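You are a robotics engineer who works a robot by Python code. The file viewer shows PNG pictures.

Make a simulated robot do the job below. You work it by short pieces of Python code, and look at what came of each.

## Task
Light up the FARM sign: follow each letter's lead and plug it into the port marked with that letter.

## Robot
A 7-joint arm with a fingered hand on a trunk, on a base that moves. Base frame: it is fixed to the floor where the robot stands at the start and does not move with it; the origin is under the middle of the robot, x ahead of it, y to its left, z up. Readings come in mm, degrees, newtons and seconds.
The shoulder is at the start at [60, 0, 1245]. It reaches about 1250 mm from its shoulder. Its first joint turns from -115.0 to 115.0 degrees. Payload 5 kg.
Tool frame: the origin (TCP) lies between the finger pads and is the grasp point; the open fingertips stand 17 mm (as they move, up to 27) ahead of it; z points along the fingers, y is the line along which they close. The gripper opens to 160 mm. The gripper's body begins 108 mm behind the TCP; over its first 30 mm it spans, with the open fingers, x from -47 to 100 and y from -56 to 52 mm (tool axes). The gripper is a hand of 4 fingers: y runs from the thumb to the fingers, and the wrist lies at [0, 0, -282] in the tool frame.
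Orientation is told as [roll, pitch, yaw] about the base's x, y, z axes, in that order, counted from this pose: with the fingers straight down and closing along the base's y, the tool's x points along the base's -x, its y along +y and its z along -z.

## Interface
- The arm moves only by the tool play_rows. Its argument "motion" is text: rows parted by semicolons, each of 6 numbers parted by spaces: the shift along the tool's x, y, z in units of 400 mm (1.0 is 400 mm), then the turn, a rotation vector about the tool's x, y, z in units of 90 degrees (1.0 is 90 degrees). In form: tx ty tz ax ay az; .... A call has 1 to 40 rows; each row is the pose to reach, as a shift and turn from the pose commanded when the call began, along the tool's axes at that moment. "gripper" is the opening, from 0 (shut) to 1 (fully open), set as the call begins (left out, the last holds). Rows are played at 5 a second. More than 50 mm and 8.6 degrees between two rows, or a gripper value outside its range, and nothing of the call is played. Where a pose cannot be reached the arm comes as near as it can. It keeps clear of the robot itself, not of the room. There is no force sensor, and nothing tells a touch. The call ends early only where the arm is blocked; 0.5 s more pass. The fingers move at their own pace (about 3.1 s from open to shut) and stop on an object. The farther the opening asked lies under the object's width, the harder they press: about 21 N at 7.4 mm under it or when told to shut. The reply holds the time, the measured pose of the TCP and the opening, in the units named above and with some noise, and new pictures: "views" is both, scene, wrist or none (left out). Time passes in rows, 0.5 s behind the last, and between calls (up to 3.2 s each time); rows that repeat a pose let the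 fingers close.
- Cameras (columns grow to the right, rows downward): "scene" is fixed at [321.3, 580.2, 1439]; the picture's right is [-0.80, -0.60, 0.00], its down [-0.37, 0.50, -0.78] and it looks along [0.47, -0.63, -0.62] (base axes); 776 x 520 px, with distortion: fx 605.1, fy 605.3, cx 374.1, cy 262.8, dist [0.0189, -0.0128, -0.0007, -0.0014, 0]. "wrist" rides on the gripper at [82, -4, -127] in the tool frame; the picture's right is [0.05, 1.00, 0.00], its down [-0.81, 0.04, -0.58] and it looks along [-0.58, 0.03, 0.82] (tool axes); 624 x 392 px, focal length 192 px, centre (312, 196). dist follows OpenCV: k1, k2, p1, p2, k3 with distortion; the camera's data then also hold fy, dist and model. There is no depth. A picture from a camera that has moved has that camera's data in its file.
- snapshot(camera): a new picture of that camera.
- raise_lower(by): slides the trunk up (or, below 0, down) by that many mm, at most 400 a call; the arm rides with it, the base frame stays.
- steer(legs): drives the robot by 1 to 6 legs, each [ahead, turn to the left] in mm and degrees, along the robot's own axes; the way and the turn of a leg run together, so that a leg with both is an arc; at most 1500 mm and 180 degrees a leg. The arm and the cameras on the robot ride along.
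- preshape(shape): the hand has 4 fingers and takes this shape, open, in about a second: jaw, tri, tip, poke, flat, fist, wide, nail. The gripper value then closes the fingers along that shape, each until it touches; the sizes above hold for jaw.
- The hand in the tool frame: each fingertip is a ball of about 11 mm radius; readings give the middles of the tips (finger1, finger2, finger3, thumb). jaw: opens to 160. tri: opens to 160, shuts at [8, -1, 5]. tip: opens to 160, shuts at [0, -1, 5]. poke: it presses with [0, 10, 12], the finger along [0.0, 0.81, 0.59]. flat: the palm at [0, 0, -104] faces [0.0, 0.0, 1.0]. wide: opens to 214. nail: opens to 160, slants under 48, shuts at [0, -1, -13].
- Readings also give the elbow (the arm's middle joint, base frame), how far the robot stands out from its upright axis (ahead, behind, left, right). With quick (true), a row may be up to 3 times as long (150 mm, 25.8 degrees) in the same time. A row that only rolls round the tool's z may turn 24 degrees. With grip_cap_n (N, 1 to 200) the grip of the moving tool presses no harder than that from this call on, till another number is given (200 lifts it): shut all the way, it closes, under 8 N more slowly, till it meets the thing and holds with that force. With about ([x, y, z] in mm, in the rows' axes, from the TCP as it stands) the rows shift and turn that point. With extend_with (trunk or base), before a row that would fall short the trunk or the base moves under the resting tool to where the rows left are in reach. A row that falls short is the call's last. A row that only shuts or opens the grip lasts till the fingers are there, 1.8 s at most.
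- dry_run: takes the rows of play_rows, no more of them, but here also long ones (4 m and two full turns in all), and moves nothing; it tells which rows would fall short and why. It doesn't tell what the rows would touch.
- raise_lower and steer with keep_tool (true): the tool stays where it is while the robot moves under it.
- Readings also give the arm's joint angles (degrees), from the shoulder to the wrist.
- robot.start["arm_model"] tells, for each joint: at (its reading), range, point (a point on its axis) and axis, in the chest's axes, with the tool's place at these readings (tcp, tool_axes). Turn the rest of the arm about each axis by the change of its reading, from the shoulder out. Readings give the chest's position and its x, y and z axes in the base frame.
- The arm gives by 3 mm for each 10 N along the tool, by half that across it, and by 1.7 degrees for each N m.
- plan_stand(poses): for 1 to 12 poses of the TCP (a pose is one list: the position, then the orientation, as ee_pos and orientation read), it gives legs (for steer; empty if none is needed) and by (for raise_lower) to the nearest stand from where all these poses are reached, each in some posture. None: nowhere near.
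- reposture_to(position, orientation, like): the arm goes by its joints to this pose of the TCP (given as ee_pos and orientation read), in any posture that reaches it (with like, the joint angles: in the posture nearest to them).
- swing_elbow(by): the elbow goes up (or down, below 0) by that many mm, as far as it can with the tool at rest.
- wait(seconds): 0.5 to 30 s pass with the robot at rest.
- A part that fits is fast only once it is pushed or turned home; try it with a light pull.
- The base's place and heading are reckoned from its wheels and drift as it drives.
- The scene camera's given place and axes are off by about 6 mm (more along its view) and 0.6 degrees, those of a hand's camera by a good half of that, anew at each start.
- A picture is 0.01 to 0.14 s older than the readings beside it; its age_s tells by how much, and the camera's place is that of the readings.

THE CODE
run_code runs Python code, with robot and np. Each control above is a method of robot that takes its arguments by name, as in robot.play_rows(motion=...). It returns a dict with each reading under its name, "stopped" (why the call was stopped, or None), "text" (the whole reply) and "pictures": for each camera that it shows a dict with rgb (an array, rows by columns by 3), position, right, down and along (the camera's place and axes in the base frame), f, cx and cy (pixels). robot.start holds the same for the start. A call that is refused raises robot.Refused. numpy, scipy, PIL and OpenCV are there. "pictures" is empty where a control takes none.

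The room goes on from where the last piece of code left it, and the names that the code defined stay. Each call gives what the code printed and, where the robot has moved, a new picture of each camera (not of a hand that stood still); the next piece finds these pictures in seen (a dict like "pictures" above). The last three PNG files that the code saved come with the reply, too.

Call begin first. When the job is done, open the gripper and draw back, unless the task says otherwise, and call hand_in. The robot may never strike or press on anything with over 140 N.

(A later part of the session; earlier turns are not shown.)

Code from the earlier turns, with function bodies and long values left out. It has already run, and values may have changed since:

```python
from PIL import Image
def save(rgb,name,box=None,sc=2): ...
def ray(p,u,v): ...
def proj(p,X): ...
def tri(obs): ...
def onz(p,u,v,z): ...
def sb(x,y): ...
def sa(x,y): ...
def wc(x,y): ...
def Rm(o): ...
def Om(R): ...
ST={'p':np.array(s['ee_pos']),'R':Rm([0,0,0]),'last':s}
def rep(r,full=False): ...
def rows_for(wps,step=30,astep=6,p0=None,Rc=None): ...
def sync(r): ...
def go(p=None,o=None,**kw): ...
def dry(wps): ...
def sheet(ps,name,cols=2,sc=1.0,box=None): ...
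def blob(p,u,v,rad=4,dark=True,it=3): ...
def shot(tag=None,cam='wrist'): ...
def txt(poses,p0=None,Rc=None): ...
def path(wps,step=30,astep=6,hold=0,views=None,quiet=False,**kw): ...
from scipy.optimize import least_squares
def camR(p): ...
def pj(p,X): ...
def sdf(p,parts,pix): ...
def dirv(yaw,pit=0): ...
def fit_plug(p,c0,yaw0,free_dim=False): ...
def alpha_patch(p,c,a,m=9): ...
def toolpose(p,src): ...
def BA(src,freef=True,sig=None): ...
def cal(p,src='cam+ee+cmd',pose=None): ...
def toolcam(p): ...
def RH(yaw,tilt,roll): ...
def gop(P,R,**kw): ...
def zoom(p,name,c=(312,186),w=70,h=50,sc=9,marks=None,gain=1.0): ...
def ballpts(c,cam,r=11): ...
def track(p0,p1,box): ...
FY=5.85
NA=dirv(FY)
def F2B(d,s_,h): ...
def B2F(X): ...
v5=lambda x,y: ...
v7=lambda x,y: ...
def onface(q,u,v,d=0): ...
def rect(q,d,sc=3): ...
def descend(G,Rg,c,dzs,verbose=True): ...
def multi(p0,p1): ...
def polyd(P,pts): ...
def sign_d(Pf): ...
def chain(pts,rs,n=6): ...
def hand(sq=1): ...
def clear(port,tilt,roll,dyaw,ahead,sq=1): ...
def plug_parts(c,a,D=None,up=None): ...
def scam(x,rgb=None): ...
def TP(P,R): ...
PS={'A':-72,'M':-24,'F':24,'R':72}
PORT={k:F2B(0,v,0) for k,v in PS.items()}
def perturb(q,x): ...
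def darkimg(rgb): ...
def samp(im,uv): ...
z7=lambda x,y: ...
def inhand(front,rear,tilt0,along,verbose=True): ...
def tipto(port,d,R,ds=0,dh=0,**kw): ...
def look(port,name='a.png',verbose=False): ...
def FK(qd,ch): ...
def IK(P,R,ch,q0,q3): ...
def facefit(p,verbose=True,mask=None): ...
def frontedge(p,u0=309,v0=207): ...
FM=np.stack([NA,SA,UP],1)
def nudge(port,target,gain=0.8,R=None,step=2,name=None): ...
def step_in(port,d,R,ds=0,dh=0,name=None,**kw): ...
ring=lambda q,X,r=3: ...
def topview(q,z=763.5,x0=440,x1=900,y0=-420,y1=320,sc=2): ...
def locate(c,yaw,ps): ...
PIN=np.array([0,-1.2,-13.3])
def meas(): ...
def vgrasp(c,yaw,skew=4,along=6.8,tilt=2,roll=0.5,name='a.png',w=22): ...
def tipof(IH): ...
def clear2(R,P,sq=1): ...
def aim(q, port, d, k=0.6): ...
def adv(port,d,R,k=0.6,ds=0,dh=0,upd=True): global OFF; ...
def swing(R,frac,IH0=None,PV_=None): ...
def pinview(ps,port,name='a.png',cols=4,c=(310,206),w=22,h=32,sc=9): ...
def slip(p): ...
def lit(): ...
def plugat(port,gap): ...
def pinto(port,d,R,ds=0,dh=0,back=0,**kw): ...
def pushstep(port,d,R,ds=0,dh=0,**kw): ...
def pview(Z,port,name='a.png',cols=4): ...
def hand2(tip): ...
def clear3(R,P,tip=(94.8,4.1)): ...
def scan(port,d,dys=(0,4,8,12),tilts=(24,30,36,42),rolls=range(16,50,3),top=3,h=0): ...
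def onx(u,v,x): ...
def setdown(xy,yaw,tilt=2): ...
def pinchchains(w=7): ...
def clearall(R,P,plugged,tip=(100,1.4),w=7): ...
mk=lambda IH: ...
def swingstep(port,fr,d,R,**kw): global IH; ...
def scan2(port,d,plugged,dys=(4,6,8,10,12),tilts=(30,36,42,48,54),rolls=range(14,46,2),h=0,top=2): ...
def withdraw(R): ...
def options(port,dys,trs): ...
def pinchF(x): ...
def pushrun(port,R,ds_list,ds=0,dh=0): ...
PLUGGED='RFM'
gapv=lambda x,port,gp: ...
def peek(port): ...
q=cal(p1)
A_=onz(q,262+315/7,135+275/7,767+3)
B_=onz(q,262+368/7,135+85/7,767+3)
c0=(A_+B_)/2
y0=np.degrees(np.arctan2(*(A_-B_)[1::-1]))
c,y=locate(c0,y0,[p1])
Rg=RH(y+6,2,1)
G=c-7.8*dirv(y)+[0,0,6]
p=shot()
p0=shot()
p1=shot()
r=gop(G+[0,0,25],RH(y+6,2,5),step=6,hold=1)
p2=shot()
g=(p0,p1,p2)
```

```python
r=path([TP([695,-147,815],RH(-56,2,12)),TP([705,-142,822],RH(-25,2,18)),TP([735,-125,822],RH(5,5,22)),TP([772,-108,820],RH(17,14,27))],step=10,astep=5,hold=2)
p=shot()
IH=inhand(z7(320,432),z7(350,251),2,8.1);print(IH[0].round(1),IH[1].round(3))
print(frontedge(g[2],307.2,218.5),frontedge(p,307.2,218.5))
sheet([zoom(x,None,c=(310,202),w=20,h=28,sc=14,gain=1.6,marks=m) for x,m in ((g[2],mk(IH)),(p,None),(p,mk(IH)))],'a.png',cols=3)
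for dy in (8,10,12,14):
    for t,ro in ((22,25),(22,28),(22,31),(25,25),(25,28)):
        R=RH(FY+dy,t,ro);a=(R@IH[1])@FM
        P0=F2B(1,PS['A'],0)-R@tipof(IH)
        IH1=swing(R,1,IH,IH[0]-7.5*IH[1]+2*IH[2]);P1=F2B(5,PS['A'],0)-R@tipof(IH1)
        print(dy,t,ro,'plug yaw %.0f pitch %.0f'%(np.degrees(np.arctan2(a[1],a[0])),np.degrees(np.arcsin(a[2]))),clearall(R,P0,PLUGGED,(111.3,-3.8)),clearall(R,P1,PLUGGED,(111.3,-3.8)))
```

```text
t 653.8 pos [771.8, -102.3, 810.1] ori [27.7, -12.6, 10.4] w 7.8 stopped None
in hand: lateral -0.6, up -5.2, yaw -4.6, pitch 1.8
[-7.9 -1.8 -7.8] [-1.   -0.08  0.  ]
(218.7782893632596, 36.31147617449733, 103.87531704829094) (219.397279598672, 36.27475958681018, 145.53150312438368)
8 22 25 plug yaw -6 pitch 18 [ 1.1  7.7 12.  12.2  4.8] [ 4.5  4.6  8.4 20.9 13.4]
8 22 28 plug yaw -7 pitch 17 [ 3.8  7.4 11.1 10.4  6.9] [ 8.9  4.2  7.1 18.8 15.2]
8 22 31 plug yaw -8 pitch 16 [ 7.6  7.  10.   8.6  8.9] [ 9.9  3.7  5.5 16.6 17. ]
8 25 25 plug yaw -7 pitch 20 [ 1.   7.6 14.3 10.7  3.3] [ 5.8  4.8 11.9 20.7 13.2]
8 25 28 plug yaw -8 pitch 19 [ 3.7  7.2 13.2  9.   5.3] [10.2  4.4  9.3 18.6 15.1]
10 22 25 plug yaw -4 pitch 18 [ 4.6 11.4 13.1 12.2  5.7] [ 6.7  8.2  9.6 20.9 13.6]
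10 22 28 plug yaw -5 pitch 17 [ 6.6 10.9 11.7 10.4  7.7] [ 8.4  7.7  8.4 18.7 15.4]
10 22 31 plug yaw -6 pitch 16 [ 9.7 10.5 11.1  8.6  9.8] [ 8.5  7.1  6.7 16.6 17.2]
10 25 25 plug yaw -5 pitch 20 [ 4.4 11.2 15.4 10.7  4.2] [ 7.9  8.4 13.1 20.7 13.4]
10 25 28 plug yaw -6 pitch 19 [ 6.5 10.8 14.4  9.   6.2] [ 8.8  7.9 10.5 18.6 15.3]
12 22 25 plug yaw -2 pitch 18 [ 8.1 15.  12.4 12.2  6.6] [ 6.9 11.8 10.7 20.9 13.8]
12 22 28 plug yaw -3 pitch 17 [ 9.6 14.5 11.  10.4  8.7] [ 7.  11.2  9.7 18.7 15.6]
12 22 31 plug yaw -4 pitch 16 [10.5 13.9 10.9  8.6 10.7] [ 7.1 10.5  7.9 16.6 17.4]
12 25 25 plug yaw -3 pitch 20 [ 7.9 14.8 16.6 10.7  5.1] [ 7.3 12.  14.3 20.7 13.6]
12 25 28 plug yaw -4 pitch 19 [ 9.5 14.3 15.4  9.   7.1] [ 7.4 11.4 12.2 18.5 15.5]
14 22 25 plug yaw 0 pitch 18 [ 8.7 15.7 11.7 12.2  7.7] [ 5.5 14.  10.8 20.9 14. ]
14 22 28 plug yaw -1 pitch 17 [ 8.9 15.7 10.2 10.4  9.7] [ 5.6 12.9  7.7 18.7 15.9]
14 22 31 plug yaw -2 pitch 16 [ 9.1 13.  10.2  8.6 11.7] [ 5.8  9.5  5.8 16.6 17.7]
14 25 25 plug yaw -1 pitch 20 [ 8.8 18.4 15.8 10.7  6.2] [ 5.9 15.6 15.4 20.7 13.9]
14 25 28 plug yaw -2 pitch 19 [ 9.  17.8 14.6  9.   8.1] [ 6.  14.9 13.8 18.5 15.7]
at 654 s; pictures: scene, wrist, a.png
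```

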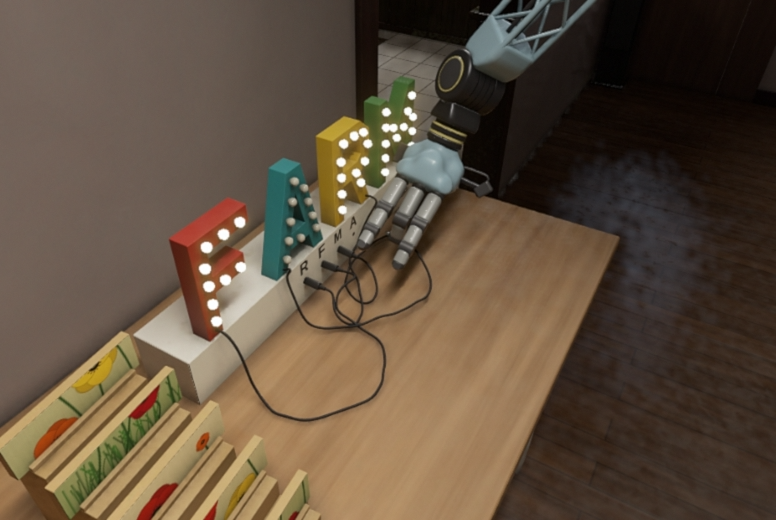

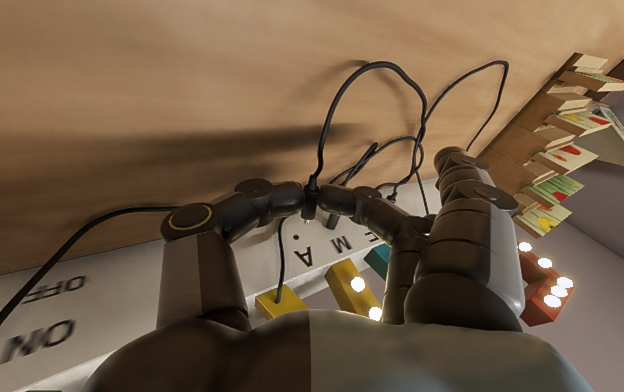

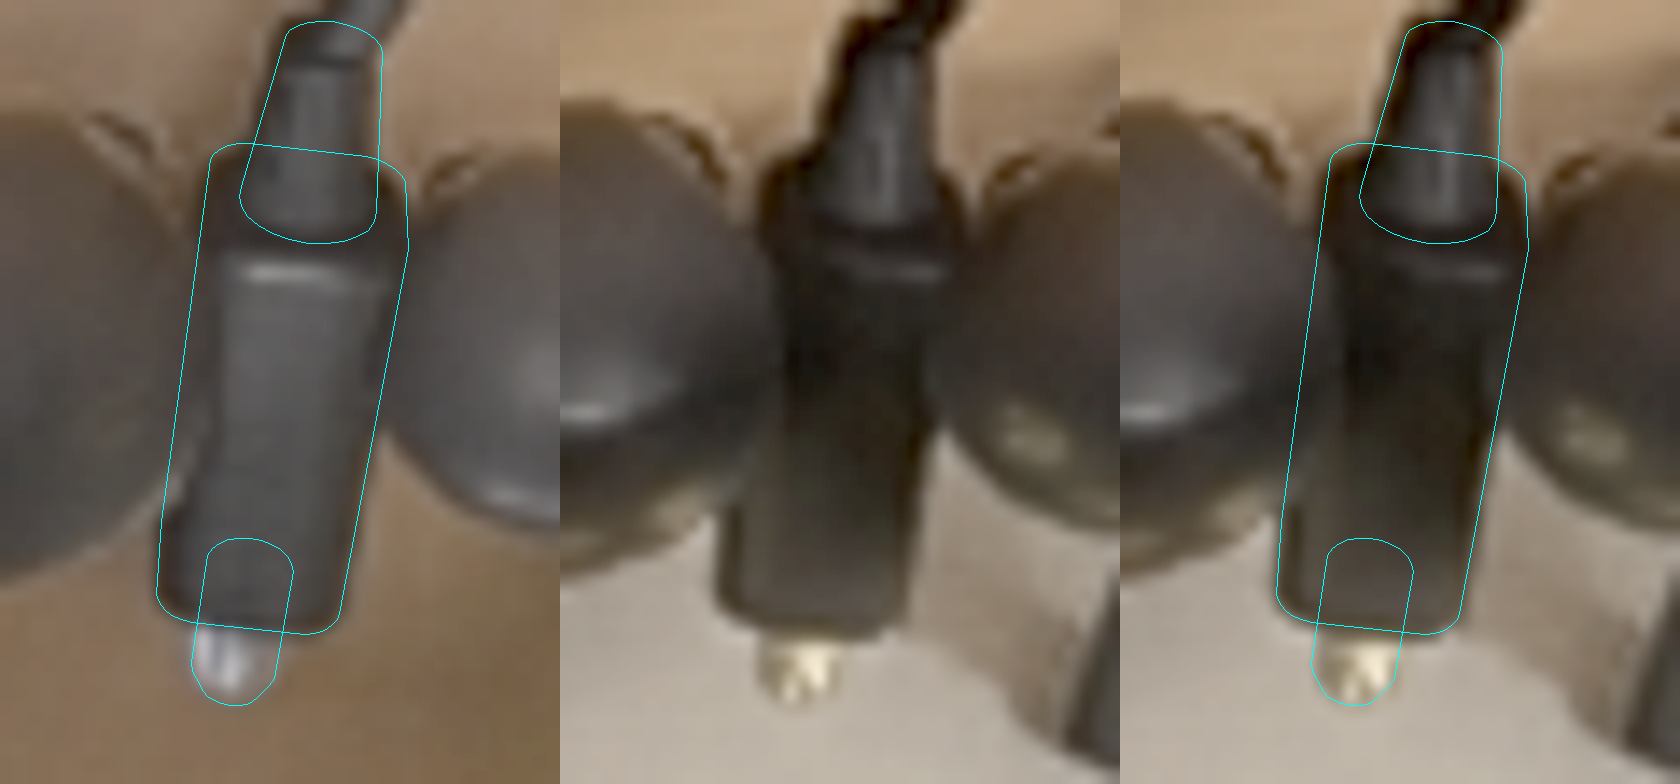

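```python
IH=inhand(z7(321.5,436),z7(350,251),2,8.1)
Ri=RH(FY+11,21.5,27);OFF=np.array([-.5,-1.2,.1])
r=tipto('A',-42,Ri,dh=18,ds=-3,step=8,astep=4,quiet=True)
r=tipto('A',-22,Ri,dh=7,ds=-2,step=6,hold=2);print(r['fingertips'])
p=look('A',None);OFFS=[p['fit']['t']-p['cp']];Y=[p];print(frontedge(p,307.3,219))
for d in (-13,-9,-6.5,-4.5):
    p=adv('A',d,Ri,k=.5,ds=-.3);print(frontedge(p,307.3,219)[0].round(2))
sheet([zoom(x,None,c=(310,206),w=17,h=28,sc=12,gain=1.5,marks=[ring(x['fit'],PORT['A'])]+mk(IH)[1:2]) for x in Y[1:]],'a.png',cols=4)
```

```text
in hand: lateral -0.5, up -4.7, yaw -4.2, pitch 3.1
t 656.1 pos [808.5, -88.4, 793.6] ori [28.9, -19.0, 6.5] w 7.8 stopped None
[[30.7, 101.1, 2.2], [0.2, 12.4, -11.7], [-30.2, 111.3, -3.8], [-0.6, -17.2, -14.6]]
tip d,s,h [-23.    -1.77   5.91] axis yaw -3.6 pitch 17.9 true-cmd [-1.53 -1.06 -0.96] w 7.8
(219.01177352567757, 42.70597356978079, 98.09696355188932)
cmd -13.0 -2.8 2.7: tip d,s,h [-11.69  -3.47   2.67] axis yaw -3.6 pitch 17.9 true-cmd [-0.2  -1.56 -0.94] w 7.8
219.15
cmd -9.0 -2.2 1.9: tip d,s,h [-8.76 -2.22  2.29] axis yaw -3.5 pitch 17.9 true-cmd [-0.65 -1.31 -0.55] w 7.8
219.2
cmd -6.5 -1.7 1.4: tip d,s,h [-6.73 -2.71  2.24] axis yaw -3.6 pitch 17.9 true-cmd [-0.95 -2.33  0.06] w 7.8
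219.2
cmd -4.5 -1.3 1.0: tip d,s,h [-4.48 -1.51  0.79] axis yaw -3.5 pitch 17.9 true-cmd [-0.82 -1.79 -0.75] w 7.8
219.33
at 659 s; pictures: scene, wrist, a.png
```

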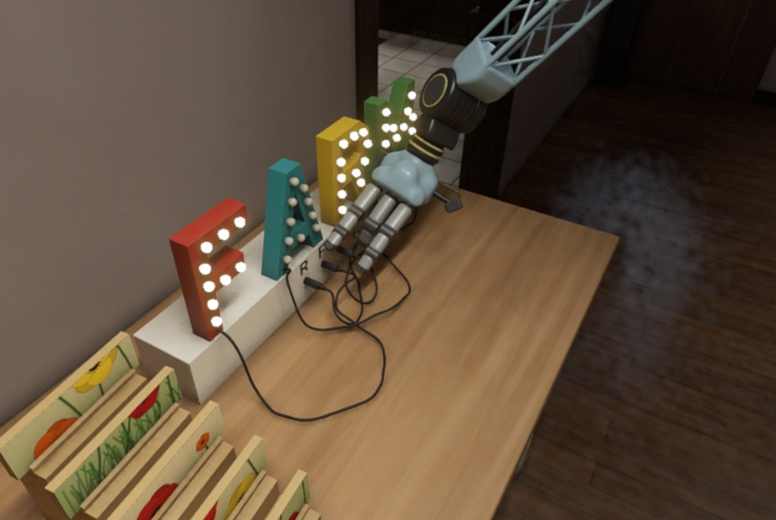

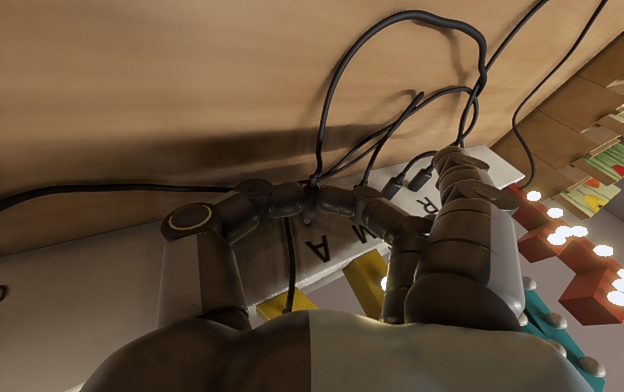

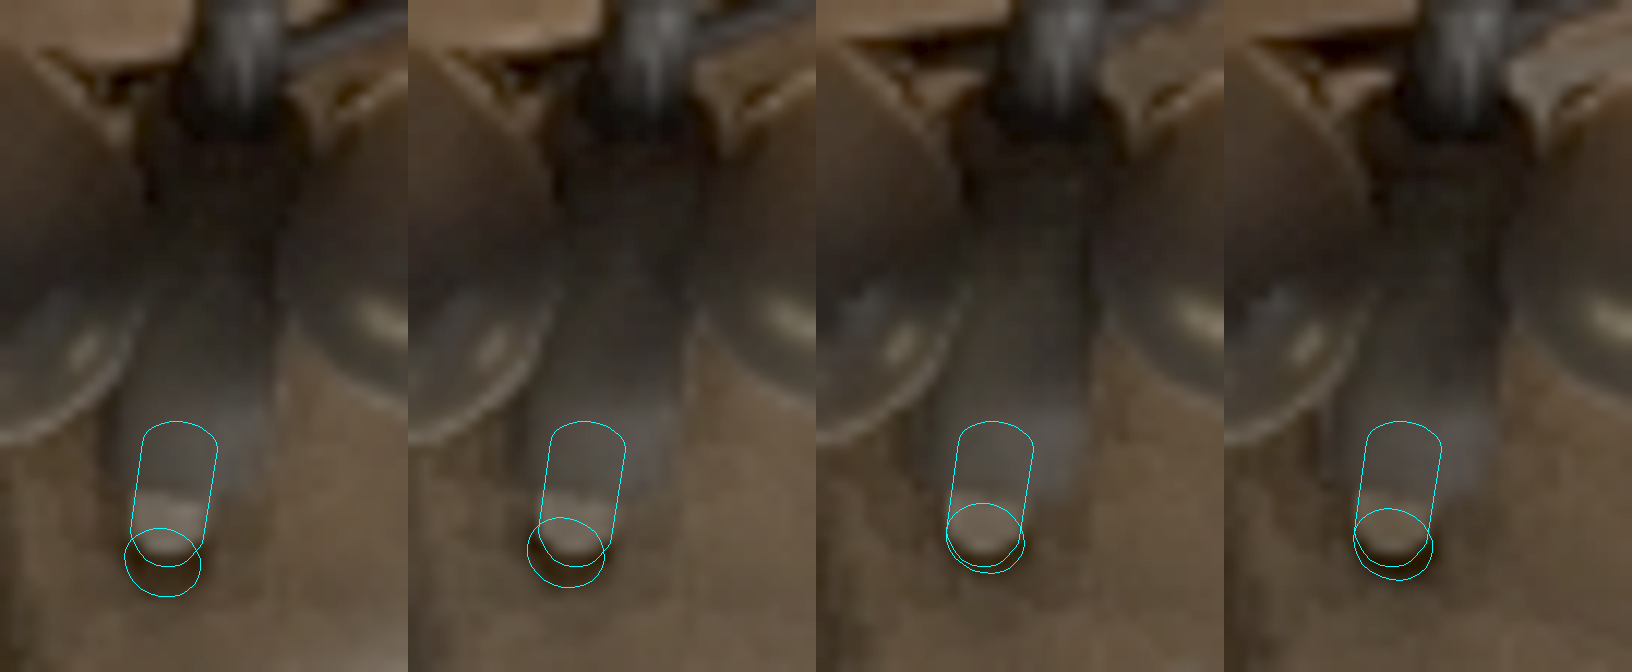

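```python
ref=Y[-1]
for d in (-3,-1.8,-.6,.5):
    p=adv('A',d,Ri,k=.35,ds=-.3,dh=-.1,upd=d<-2);print('   slip',slip(p),frontedge(p,307.3,219)[0].round(2),((p['ee']-p['cp'])@FM).round(1))
sheet([zoom(x,None,c=(310,206),w=17,h=28,sc=12,gain=1.8,marks=[ring(x['fit'],PORT['A'])]) for x in Y[-4:]],'a.png',cols=4)
```

```text
cmd -3.0 -0.8 0.4: tip d,s,h [-2.75 -0.27  0.44] axis yaw -3.6 pitch 17.9 true-cmd [-0.66 -1.08 -0.49] w 7.8
   slip [ 0.06 -0.52] 219.13 [-1.4  0.8 -0.9]
cmd -1.8 -0.6 0.2: tip d,s,h [-1.39  0.38  0.11] axis yaw -3.5 pitch 18.0 true-cmd [-0.36 -0.63 -0.57] w 7.8
   slip [ 0.09 -0.72] 219.05 [-0.6  0.4 -0.4]
cmd -0.6 -0.4 -0.0: tip d,s,h [-0.28  0.14 -0.42] axis yaw -3.5 pitch 17.9 true-cmd [-0.43 -1.08 -0.9 ] w 7.8
   slip [-0.17 -0.87] 219.28 [-1.2 -0.8 -1. ]
cmd 0.5 -0.3 -0.1: tip d,s,h [ 1.04  0.3  -1.08] axis yaw -3.5 pitch 17.9 true-cmd [-0.2  -1.   -1.48] w 7.6
   slip [-0.1  -1.05] 219.47 [-0.6  0.8 -0.4]
at 661 s; pictures: scene, wrist, a.png
```

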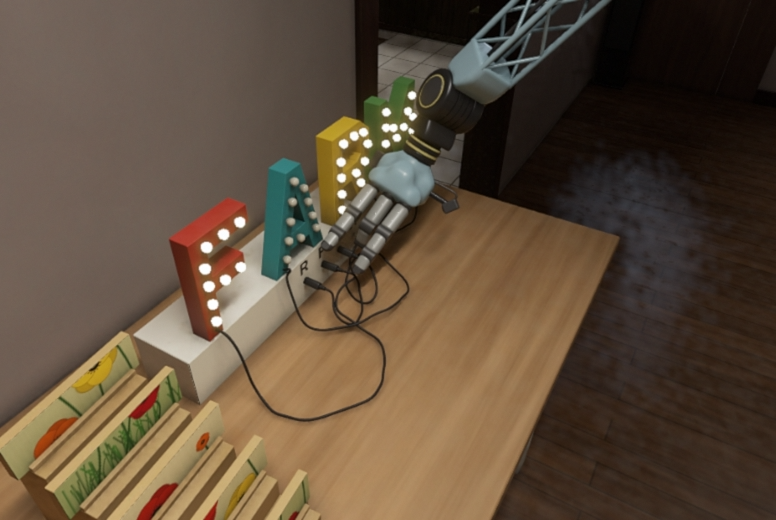

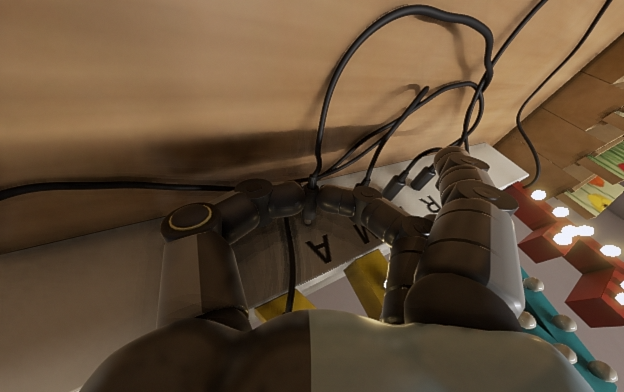

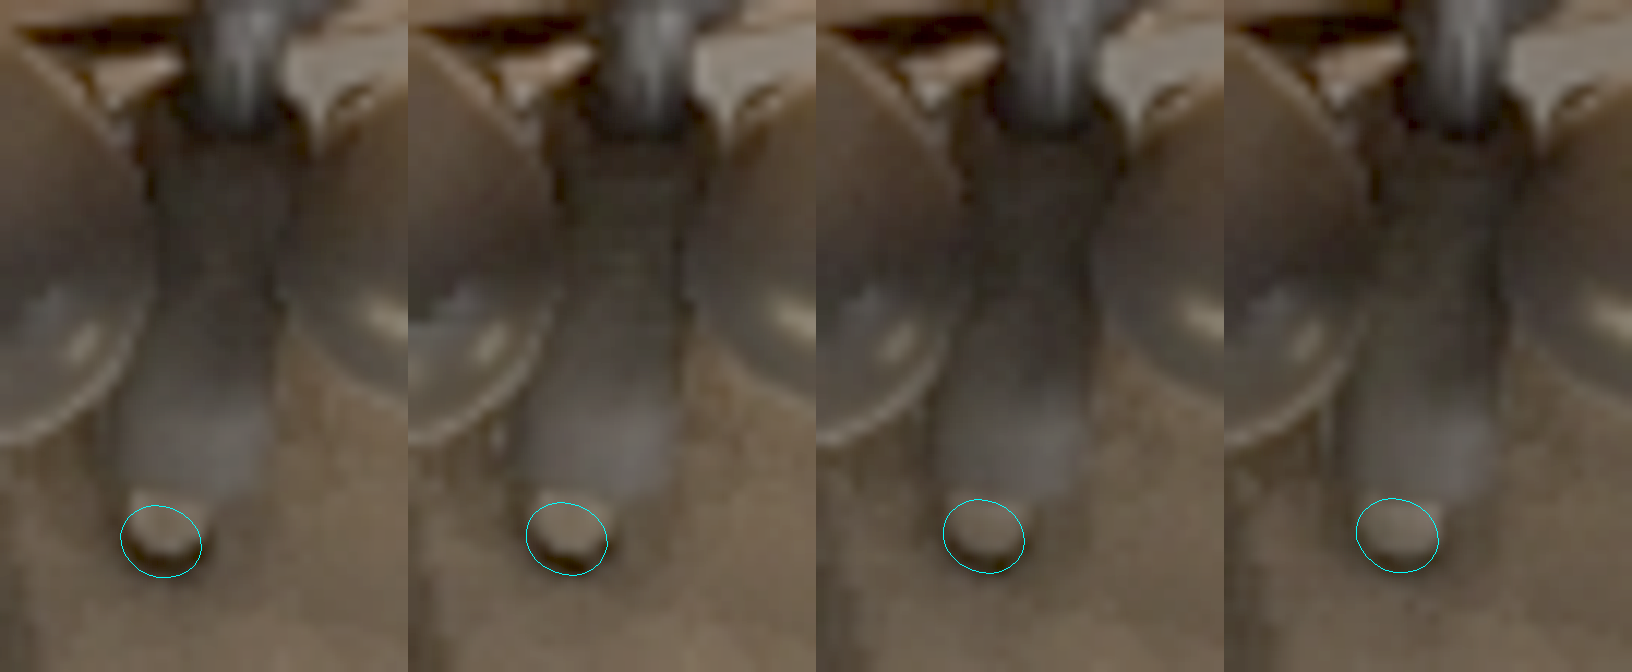

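```python
IH0=IH;PV=IH0[0]-8*IH0[1]+2*IH0[2];ref=Y[-1]
for fr,d in ((.12,1.2),(.3,1.5),(.5,2.0),(.7,2.7)):
    swingstep('A',fr,d,Ri,ds=-.2,dh=.4)
pinview(Y[-4:],'A')
```

```text
cmd 1.2 -0.2 0.4: tip d,s,h [ 0.83 -0.4  -0.41] axis yaw -3.1 pitch 15.8 true-cmd [-1.02 -1.84 -1.31] w 7.6
   slip [-0.17 -0.59] lag [-1.1 -1.  -1.1] [ 7.4 13.  10.9 10.9  7.9]
cmd 1.5 -0.2 0.4: tip d,s,h [ 1.12  0.48 -0.4 ] axis yaw -2.5 pitch 12.6 true-cmd [-1.11 -0.94 -1.3 ] w 7.6
   slip [ 0.43 -0.46] lag [-2.  -0.3 -0.7] [ 8.1 13.  11.8 12.5  8.7]
cmd 2.0 -0.2 0.4: tip d,s,h [1.99 0.94 0.2 ] axis yaw -1.6 pitch 8.9 true-cmd [-0.8  -0.52 -0.7 ] w 7.6
   slip [ 1.13 -0.86] lag [-1.5  1.2 -1.2] [ 9.2 12.6 12.6 14.9 10.5]
cmd 2.7 -0.2 0.4: tip d,s,h [3.06 0.82 0.13] axis yaw -0.9 pitch 5.4 true-cmd [-0.41 -0.6  -0.77] w 7.5
   slip [ 1.5  -1.61] lag [-0.7  0.  -0.9] [ 9.4 11.7 11.5 16.7 12.1]
at 663 s; pictures: scene, wrist, a.png
```

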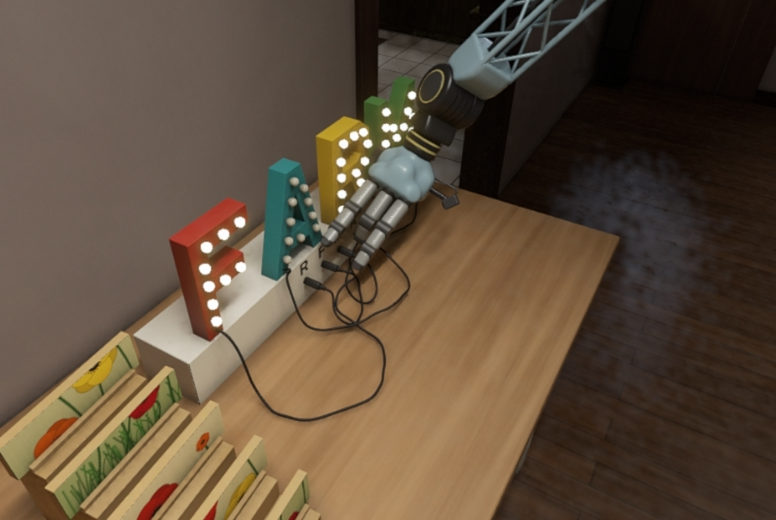

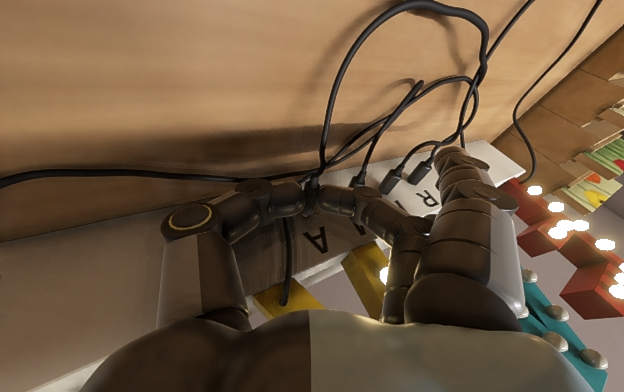

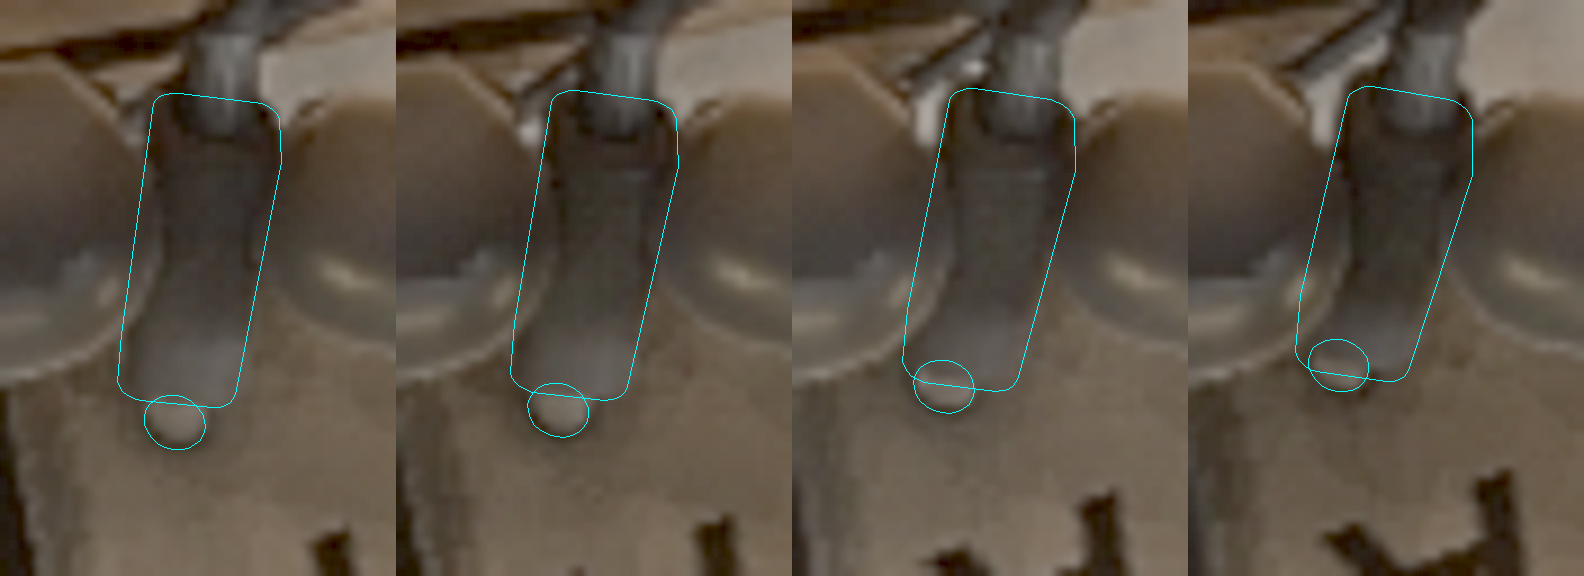

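```python
for fr,d in ((.87,3.4),(1,4.2),(1,5.4),(1,6.5)):
    swingstep('A',fr,d,Ri,ds=-.2,dh=.9)
sheet([zoom(x,None,c=(311,202),w=22,h=32,sc=9,gain=2,marks=gapv(x,'A',6)) for x in Y[-4:]],'a.png',cols=4)
```

```text
cmd 3.4 -0.2 0.9: tip d,s,h [2.83 0.83 0.66] axis yaw -0.5 pitch 2.3 true-cmd [-1.33 -0.63 -0.74] w 7.7
   slip [ 2.69 -1.21] lag [-2.2  1.2  0.5] [ 9.7 11.6 11.  18.8 13.7]
cmd 4.2 -0.2 0.9: tip d,s,h [3.94 0.28 0.74] axis yaw 0.1 pitch -0.1 true-cmd [-0.98 -1.2  -0.65] w 7.6
   slip [ 3.43 -0.82] lag [-0.9  0.3 -0.1] [ 8.5 10.7  9.9 20.1 15.3]
cmd 5.4 -0.2 0.9: tip d,s,h [ 4.66 -0.34  1.27] axis yaw 0.1 pitch -0.1 true-cmd [-1.39 -1.87 -0.12] w 7.3
   slip [ 3.54 -0.89] lag [-2.6 -1.2  1.4] [ 7.7 10.   9.1 20.6 16.1]
cmd 6.5 -0.2 0.9: tip d,s,h [ 5.43 -1.05  1.01] axis yaw 0.0 pitch -0.1 true-cmd [-1.64 -2.56 -0.38] w 7.4
   slip [ 3.54 -1.34] lag [-2.8 -1.5 -0.7] [ 7.1  9.   8.3 20.4 16.3]
at 665 s; pictures: scene, wrist, a.png
```

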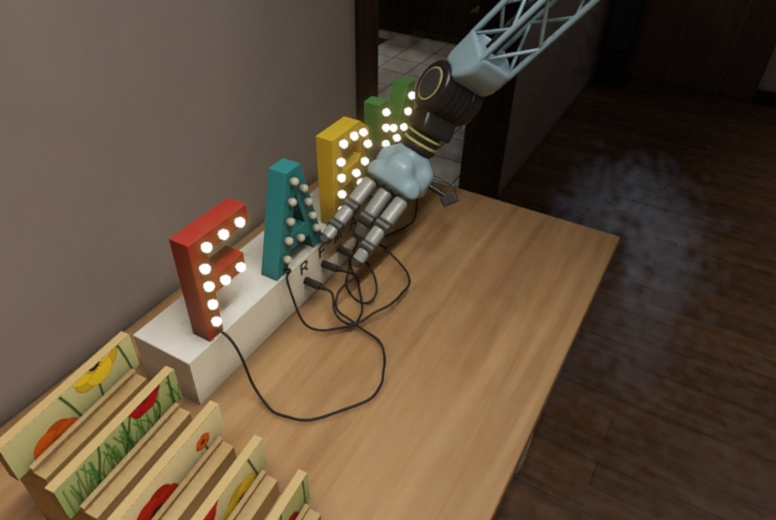

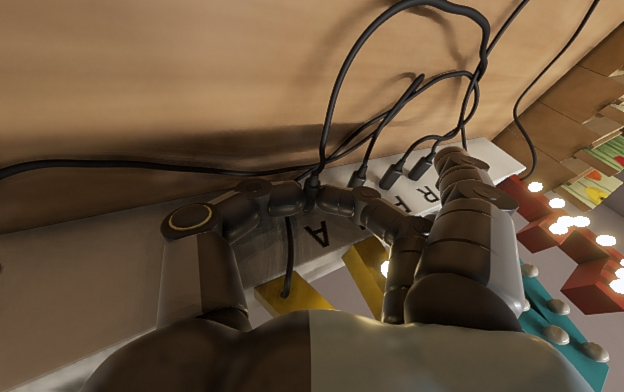

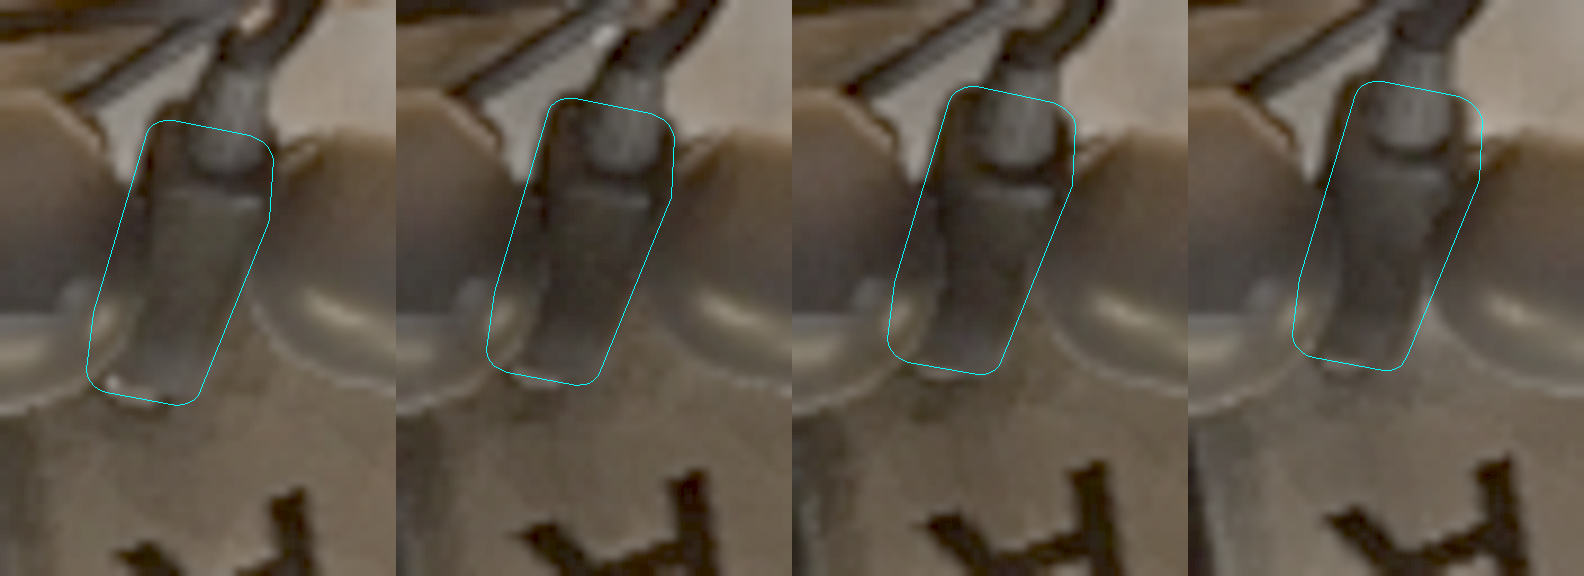

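```python
r=tipto('A',5.2,Ri,ds=-.2,dh=.5,step=2,hold=1,quiet=True);W=[peek('A')]
r=go(gripper=14/160,hold=5,quiet=True);W.append(peek('A'))
r=go(ST['p']-1.2*Ri[:,1],Ri,step=1,hold=2,gripper=17.5/160,quiet=True);W.append(peek('A'))
sheet([zoom(x,None,c=(311,202),w=30,h=32,sc=9,gain=2,marks=gapv(x,'A',6)) for x in W],'a.png',cols=3)
```

```text
[-25.1  -3.1   4.8] lag [-1.9 -1.  -0.7] 7.3 [ 7.7  9.6  9.2 19.8 15.6]
[-25.3  -2.4   4.7] lag [-2.4  0.3 -0.8] 13.5 [ 7.9 15.2  5.6 19.7 15. ]
[-24.1  -3.1   4.2] lag [-0.4  0.9 -0.4] 16.3 [ 6.6 14.7  4.7 19.2 15.2]
at 669 s; pictures: scene, wrist, a.png
```

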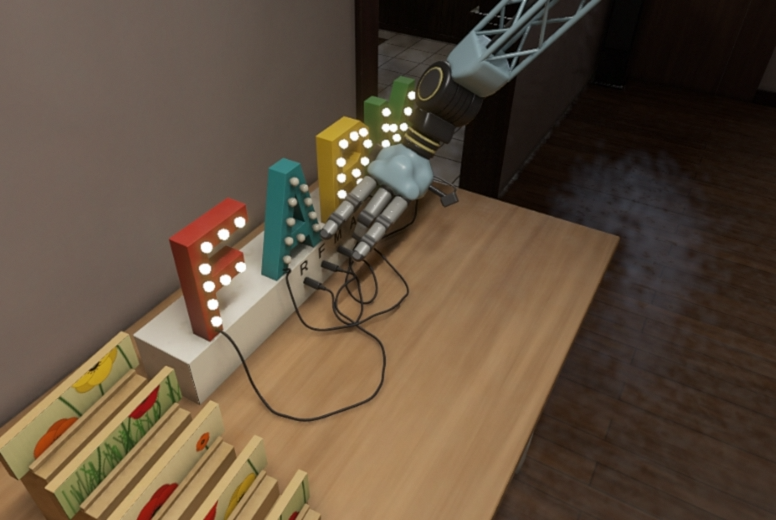

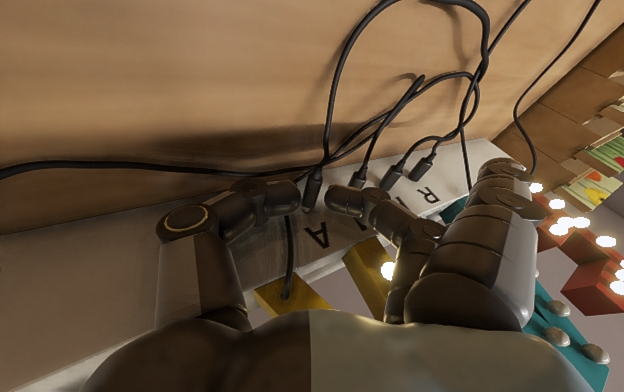

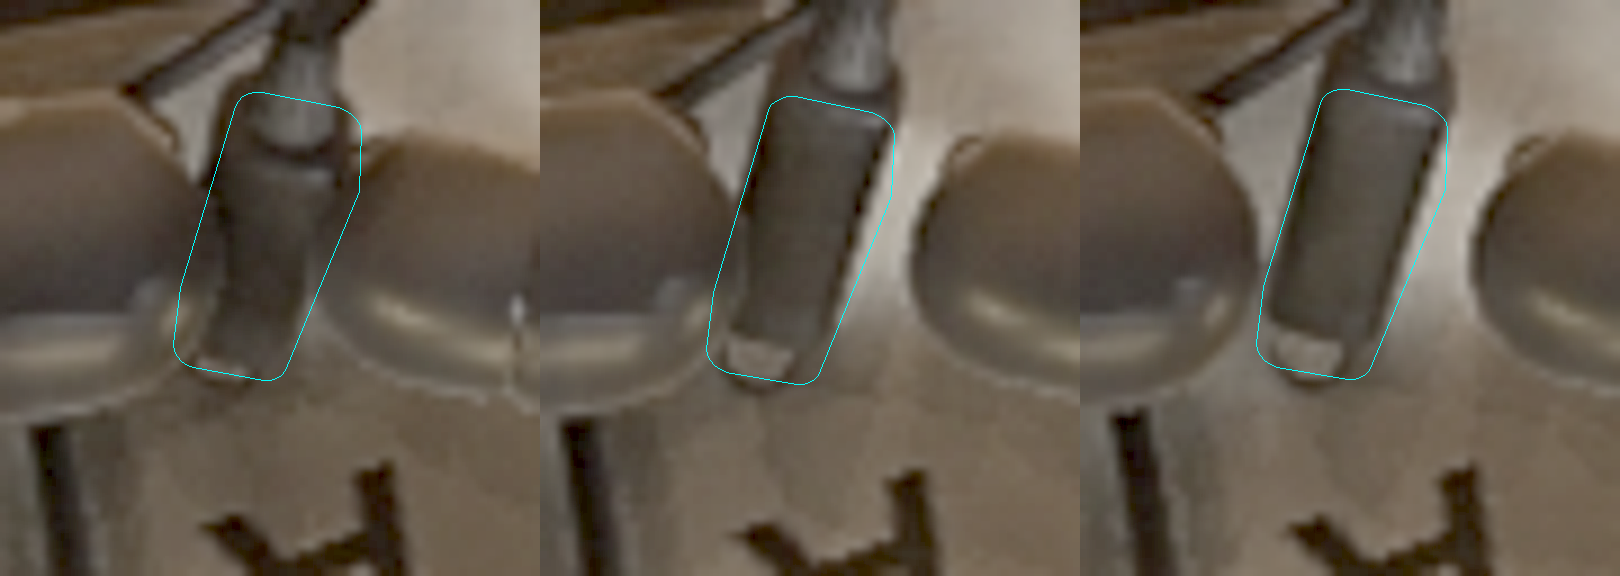

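```python
x=W[-1];q=x['fit'];upv=-Ri[:,2]
def plugpose(v,port='A'):
    a=FM@dirv(v[1],v[2]);nose=PORT[port]+v[0]*NA;c_=nose-a*(13.25+10.5-2.65)
    u_=upv-a*(upv@a);u_/=np.linalg.norm(u_);return c_,a,u_
def fitpp(q,front,rear):
    def f(v):
        c_,a,u_=plugpose(v);return np.r_[pj(q,c_+a*13.25+u_*5.5)[0]-[0,.2]-front,pj(q,c_-a*13.25+u_*5.5)[0]+[0,.2]-rear]
    o=least_squares(f,[0,0,5]);print('nose d,yaw,pitch',o.x,'res',o.fun);return o.x
v=fitpp(q,np.array([306.9,206.7]),np.array([316.6,181.2]));c_,a,u_=plugpose(v)
print('centre',B2F(c_)-[0,PS['A'],0],'rear',B2F(c_-13.25*a)-[0,PS['A'],0])
im=np.hstack([zoom(x,None,c=(311,196),w=26,h=36,sc=11,gain=2,marks=m) for m in (None,[pj(q,P) for P in plug_parts(c_,a,up=u_)]+[ring(q,PORT['A'])])]);Image.fromarray(im).save('a.png')
import os;print(os.getcwd())
```

```text
nose d,yaw,pitch [ 0.36 -9.5  11.89] res [ 0.61  0.24 -0.12 -0.05]
centre [-20.     3.41  -4.35] rear [-32.79   5.55  -7.08]
/workdir/runs/start0
at 669 s; pictures: a.png
```

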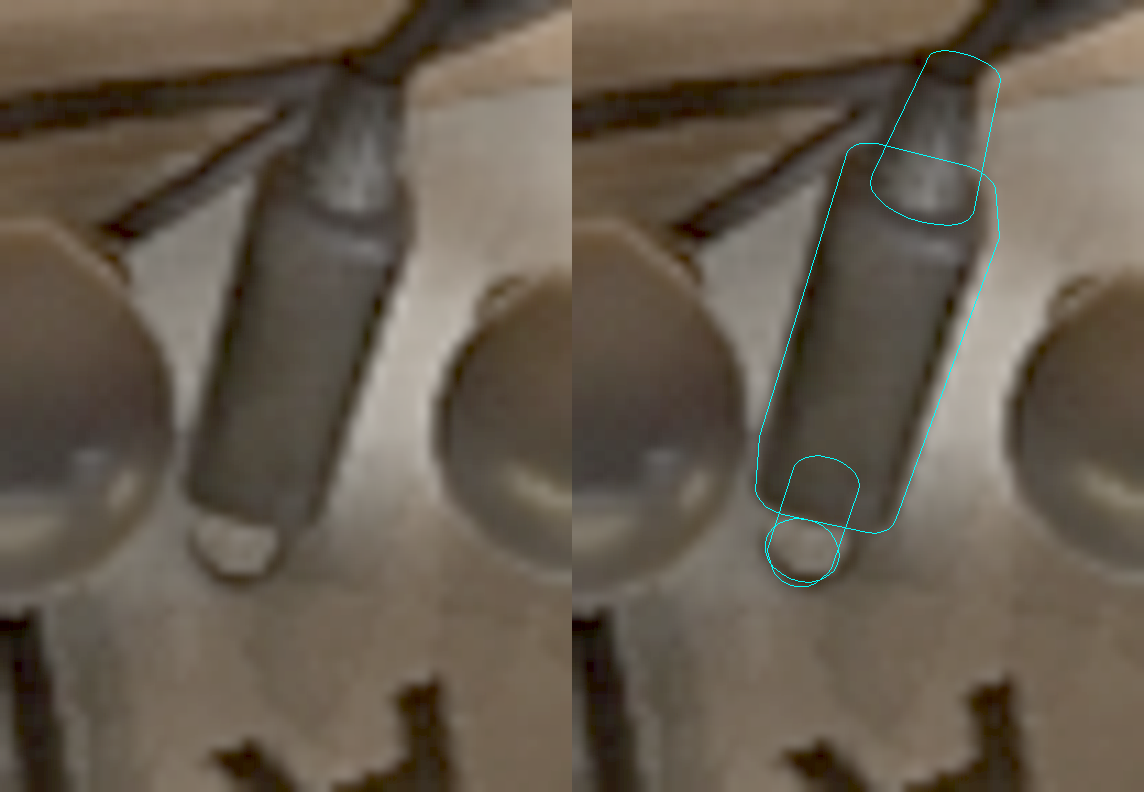

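View /workdir/runs/start0/a.png

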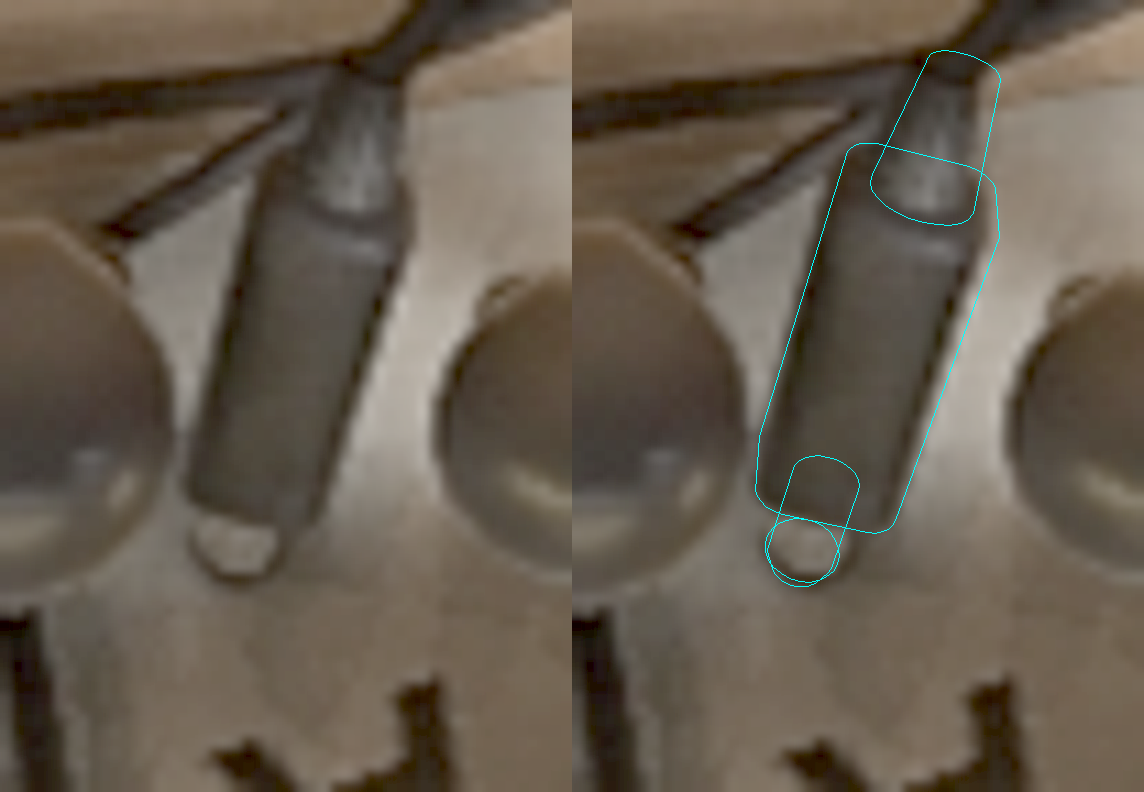

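```python
Rp=RH(FY+8,40,28);OFF=np.array([-.2,-1.2,-.2])
print(clearall(Rp,F2B(-38,PS['A']+5,-8)-Rp@PIN,PLUGGED,(95,4.5),22),clearall(Rp,F2B(-33,PS['A'],0)-Rp@PIN,PLUGGED,(95,4.5),5))
r=go(gripper=27/160,hold=2,quiet=True);W=[peek('A')]
r=pinto('A',-38,Ri,ds=0,dh=1,step=4,hold=1,quiet=True);W.append(peek('A'))
r=pinto('A',-40,Rp,ds=2,dh=-3,step=4,astep=3,hold=1,quiet=True);W.append(peek('A'))
r=pinto('A',-38.5,Rp,ds=4.5,dh=-7.5,step=3,hold=1,quiet=True);W.append(peek('A'))
sheet([zoom(x,None,c=(312,194),w=40,h=30,sc=8,gain=1.8,marks=[pj(x['fit'],P) for P in plug_parts(c_,a,up=u_)[:1]]) for x in W],'a.png')
```

```text
[ 4.4 11.9 28.2  3.4  0.6] [ 2.8  7.  20.6 13.8  8.8]
[-24.1  -3.1   4.4] lag [-0.4  0.9 -0.4] 25.5 [ 6.6 14.8  4.8 19.3 15.3]
[-39.5  -0.4   0.9] lag [-2.2  0.3  0.9] 25.5 [22.2 28.1 19.5 15.9 12.4]
[-40.2   2.2  -3.1] lag [-0.8 -1.1 -0.5] 25.5 [26.3 29.9 19.  10.4  8.1]
[-37.6   4.6  -8.1] lag [ 0.5 -0.9 -1.4] 25.5 [23.8 27.4 17.5  5.4  2.5]
at 674 s; pictures: scene, wrist, a.png
```

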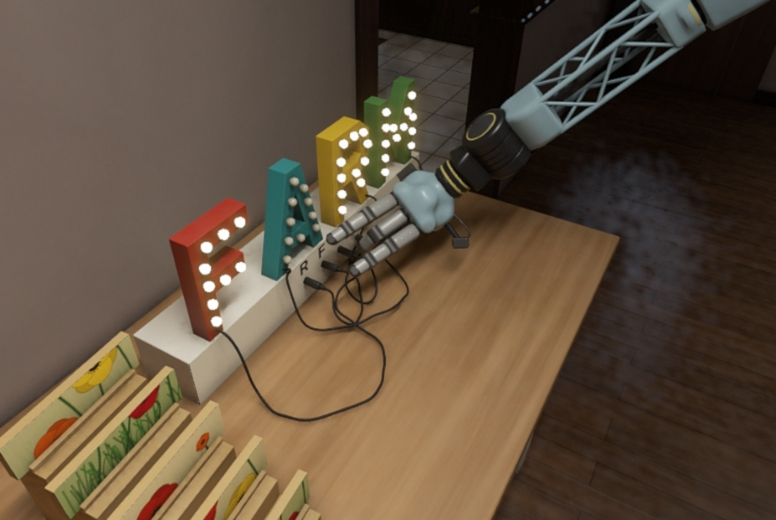

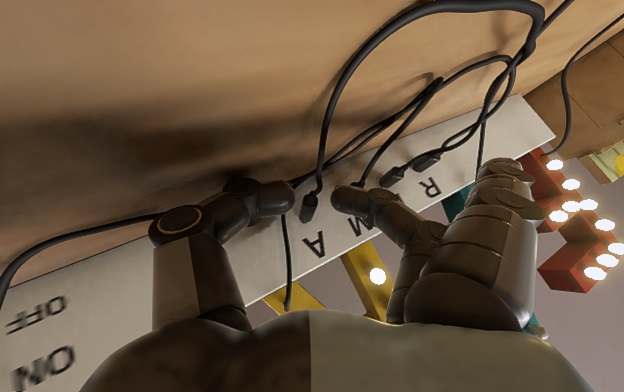

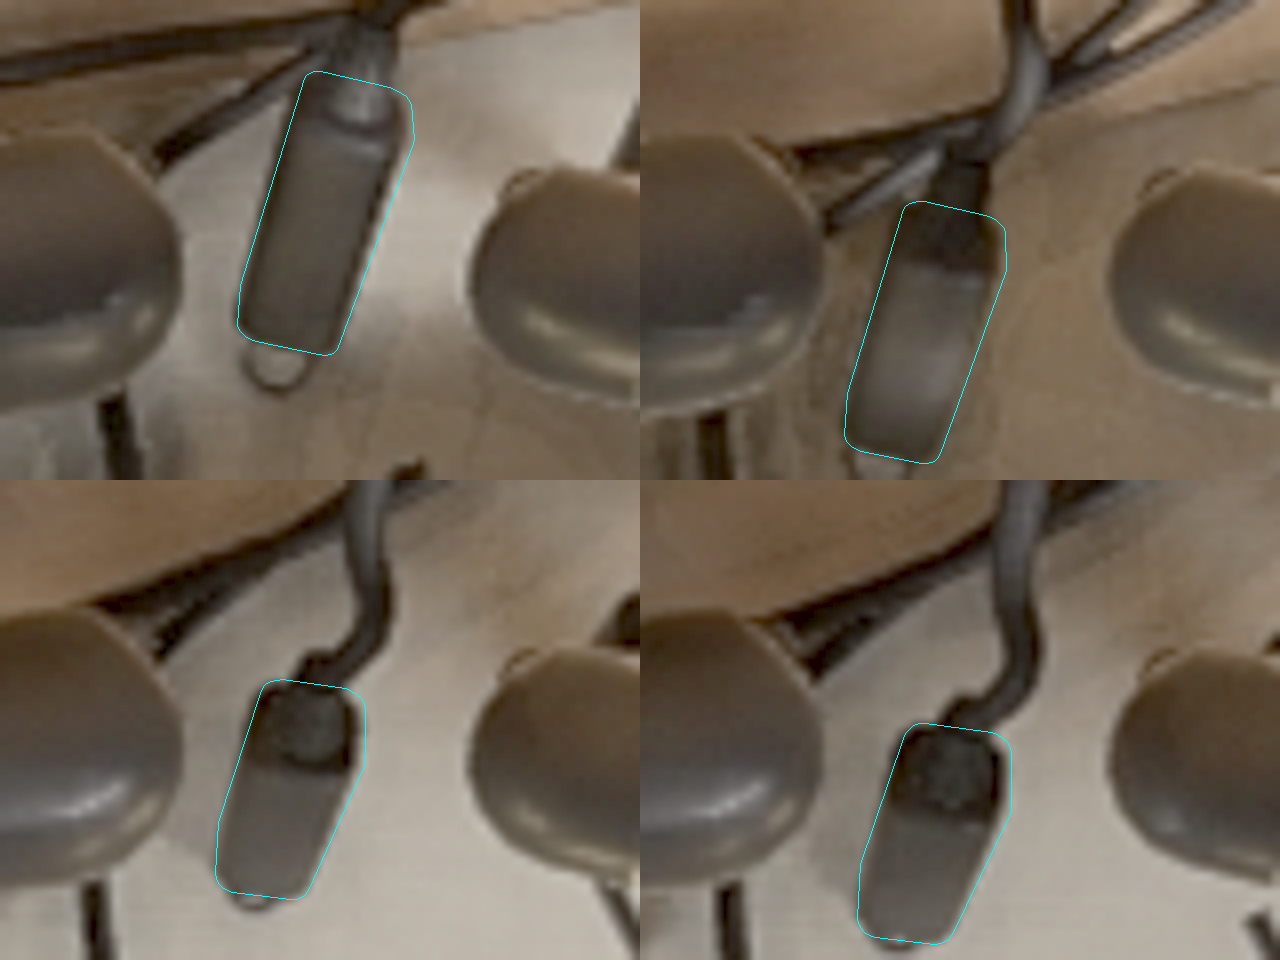

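```python
r=pinto('A',-38.5,Rp,ds=3.8,dh=-6.5,step=3,hold=1,quiet=True)
r=go(gripper=0,grip_cap_n=6,hold=10);Z=[peek('A')]
for d,s_,h_ in ((-38.3,2.3,-4.2),(-38.2,.8,-2),(-38,-.5,0)):
    Z.append(pushstep('A',d,Rp,ds=s_,dh=h_));x=Z[-1];print('    ',clearall(x['fit']['R'],x['fit']['t'],PLUGGED,x['tips'][2,1:],5))
pview(Z,'A')
```

```text
t 678.2 pos [826.5, -79.9, 788.1] ori [34.8, -34.4, -7.6] w 5.6 stopped None
[-38.3   4.4  -7. ] lag [-0.   1.   0.2] 5.6 [ 4.9 12.2 28.2  6.5  3.4]
cmd -38.3 pinch [-38.2   2.8  -4.5] lag [ 0.2  0.2 -0.4] fit-ee [-0.5 -0.8 -0.1] w 5.5 [0.6, 12.0, -12.3] [0.7, -17.4, -13.7] [-29.7, 95.6, 4.8] [168, 154]
     [ 5.5 12.3 27.2  9.3  6.3]
cmd -38.2 pinch [-38.4   1.3  -2.5] lag [-1.2  2.  -0.7] fit-ee [ 0.7 -2.6 -0.1] w 5.6 [0.6, 12.0, -12.3] [0.7, -17.4, -13.7] [-29.7, 95.6, 4.8] [169, 153]
     [ 6.3 12.4 26.4 11.3  8.6]
cmd -38 pinch [-38.8  -0.2   0.3] lag [-1.6  0.3  0.2] fit-ee [ 0.4 -1.1 -0.1] w 5.6 [0.6, 12.0, -12.3] [0.7, -17.4, -13.7] [-29.7, 95.6, 4.8] [168, 153]
     [ 7.8 12.8 25.9 14.1 11.6]
at 680 s; pictures: scene, wrist, a.png
```

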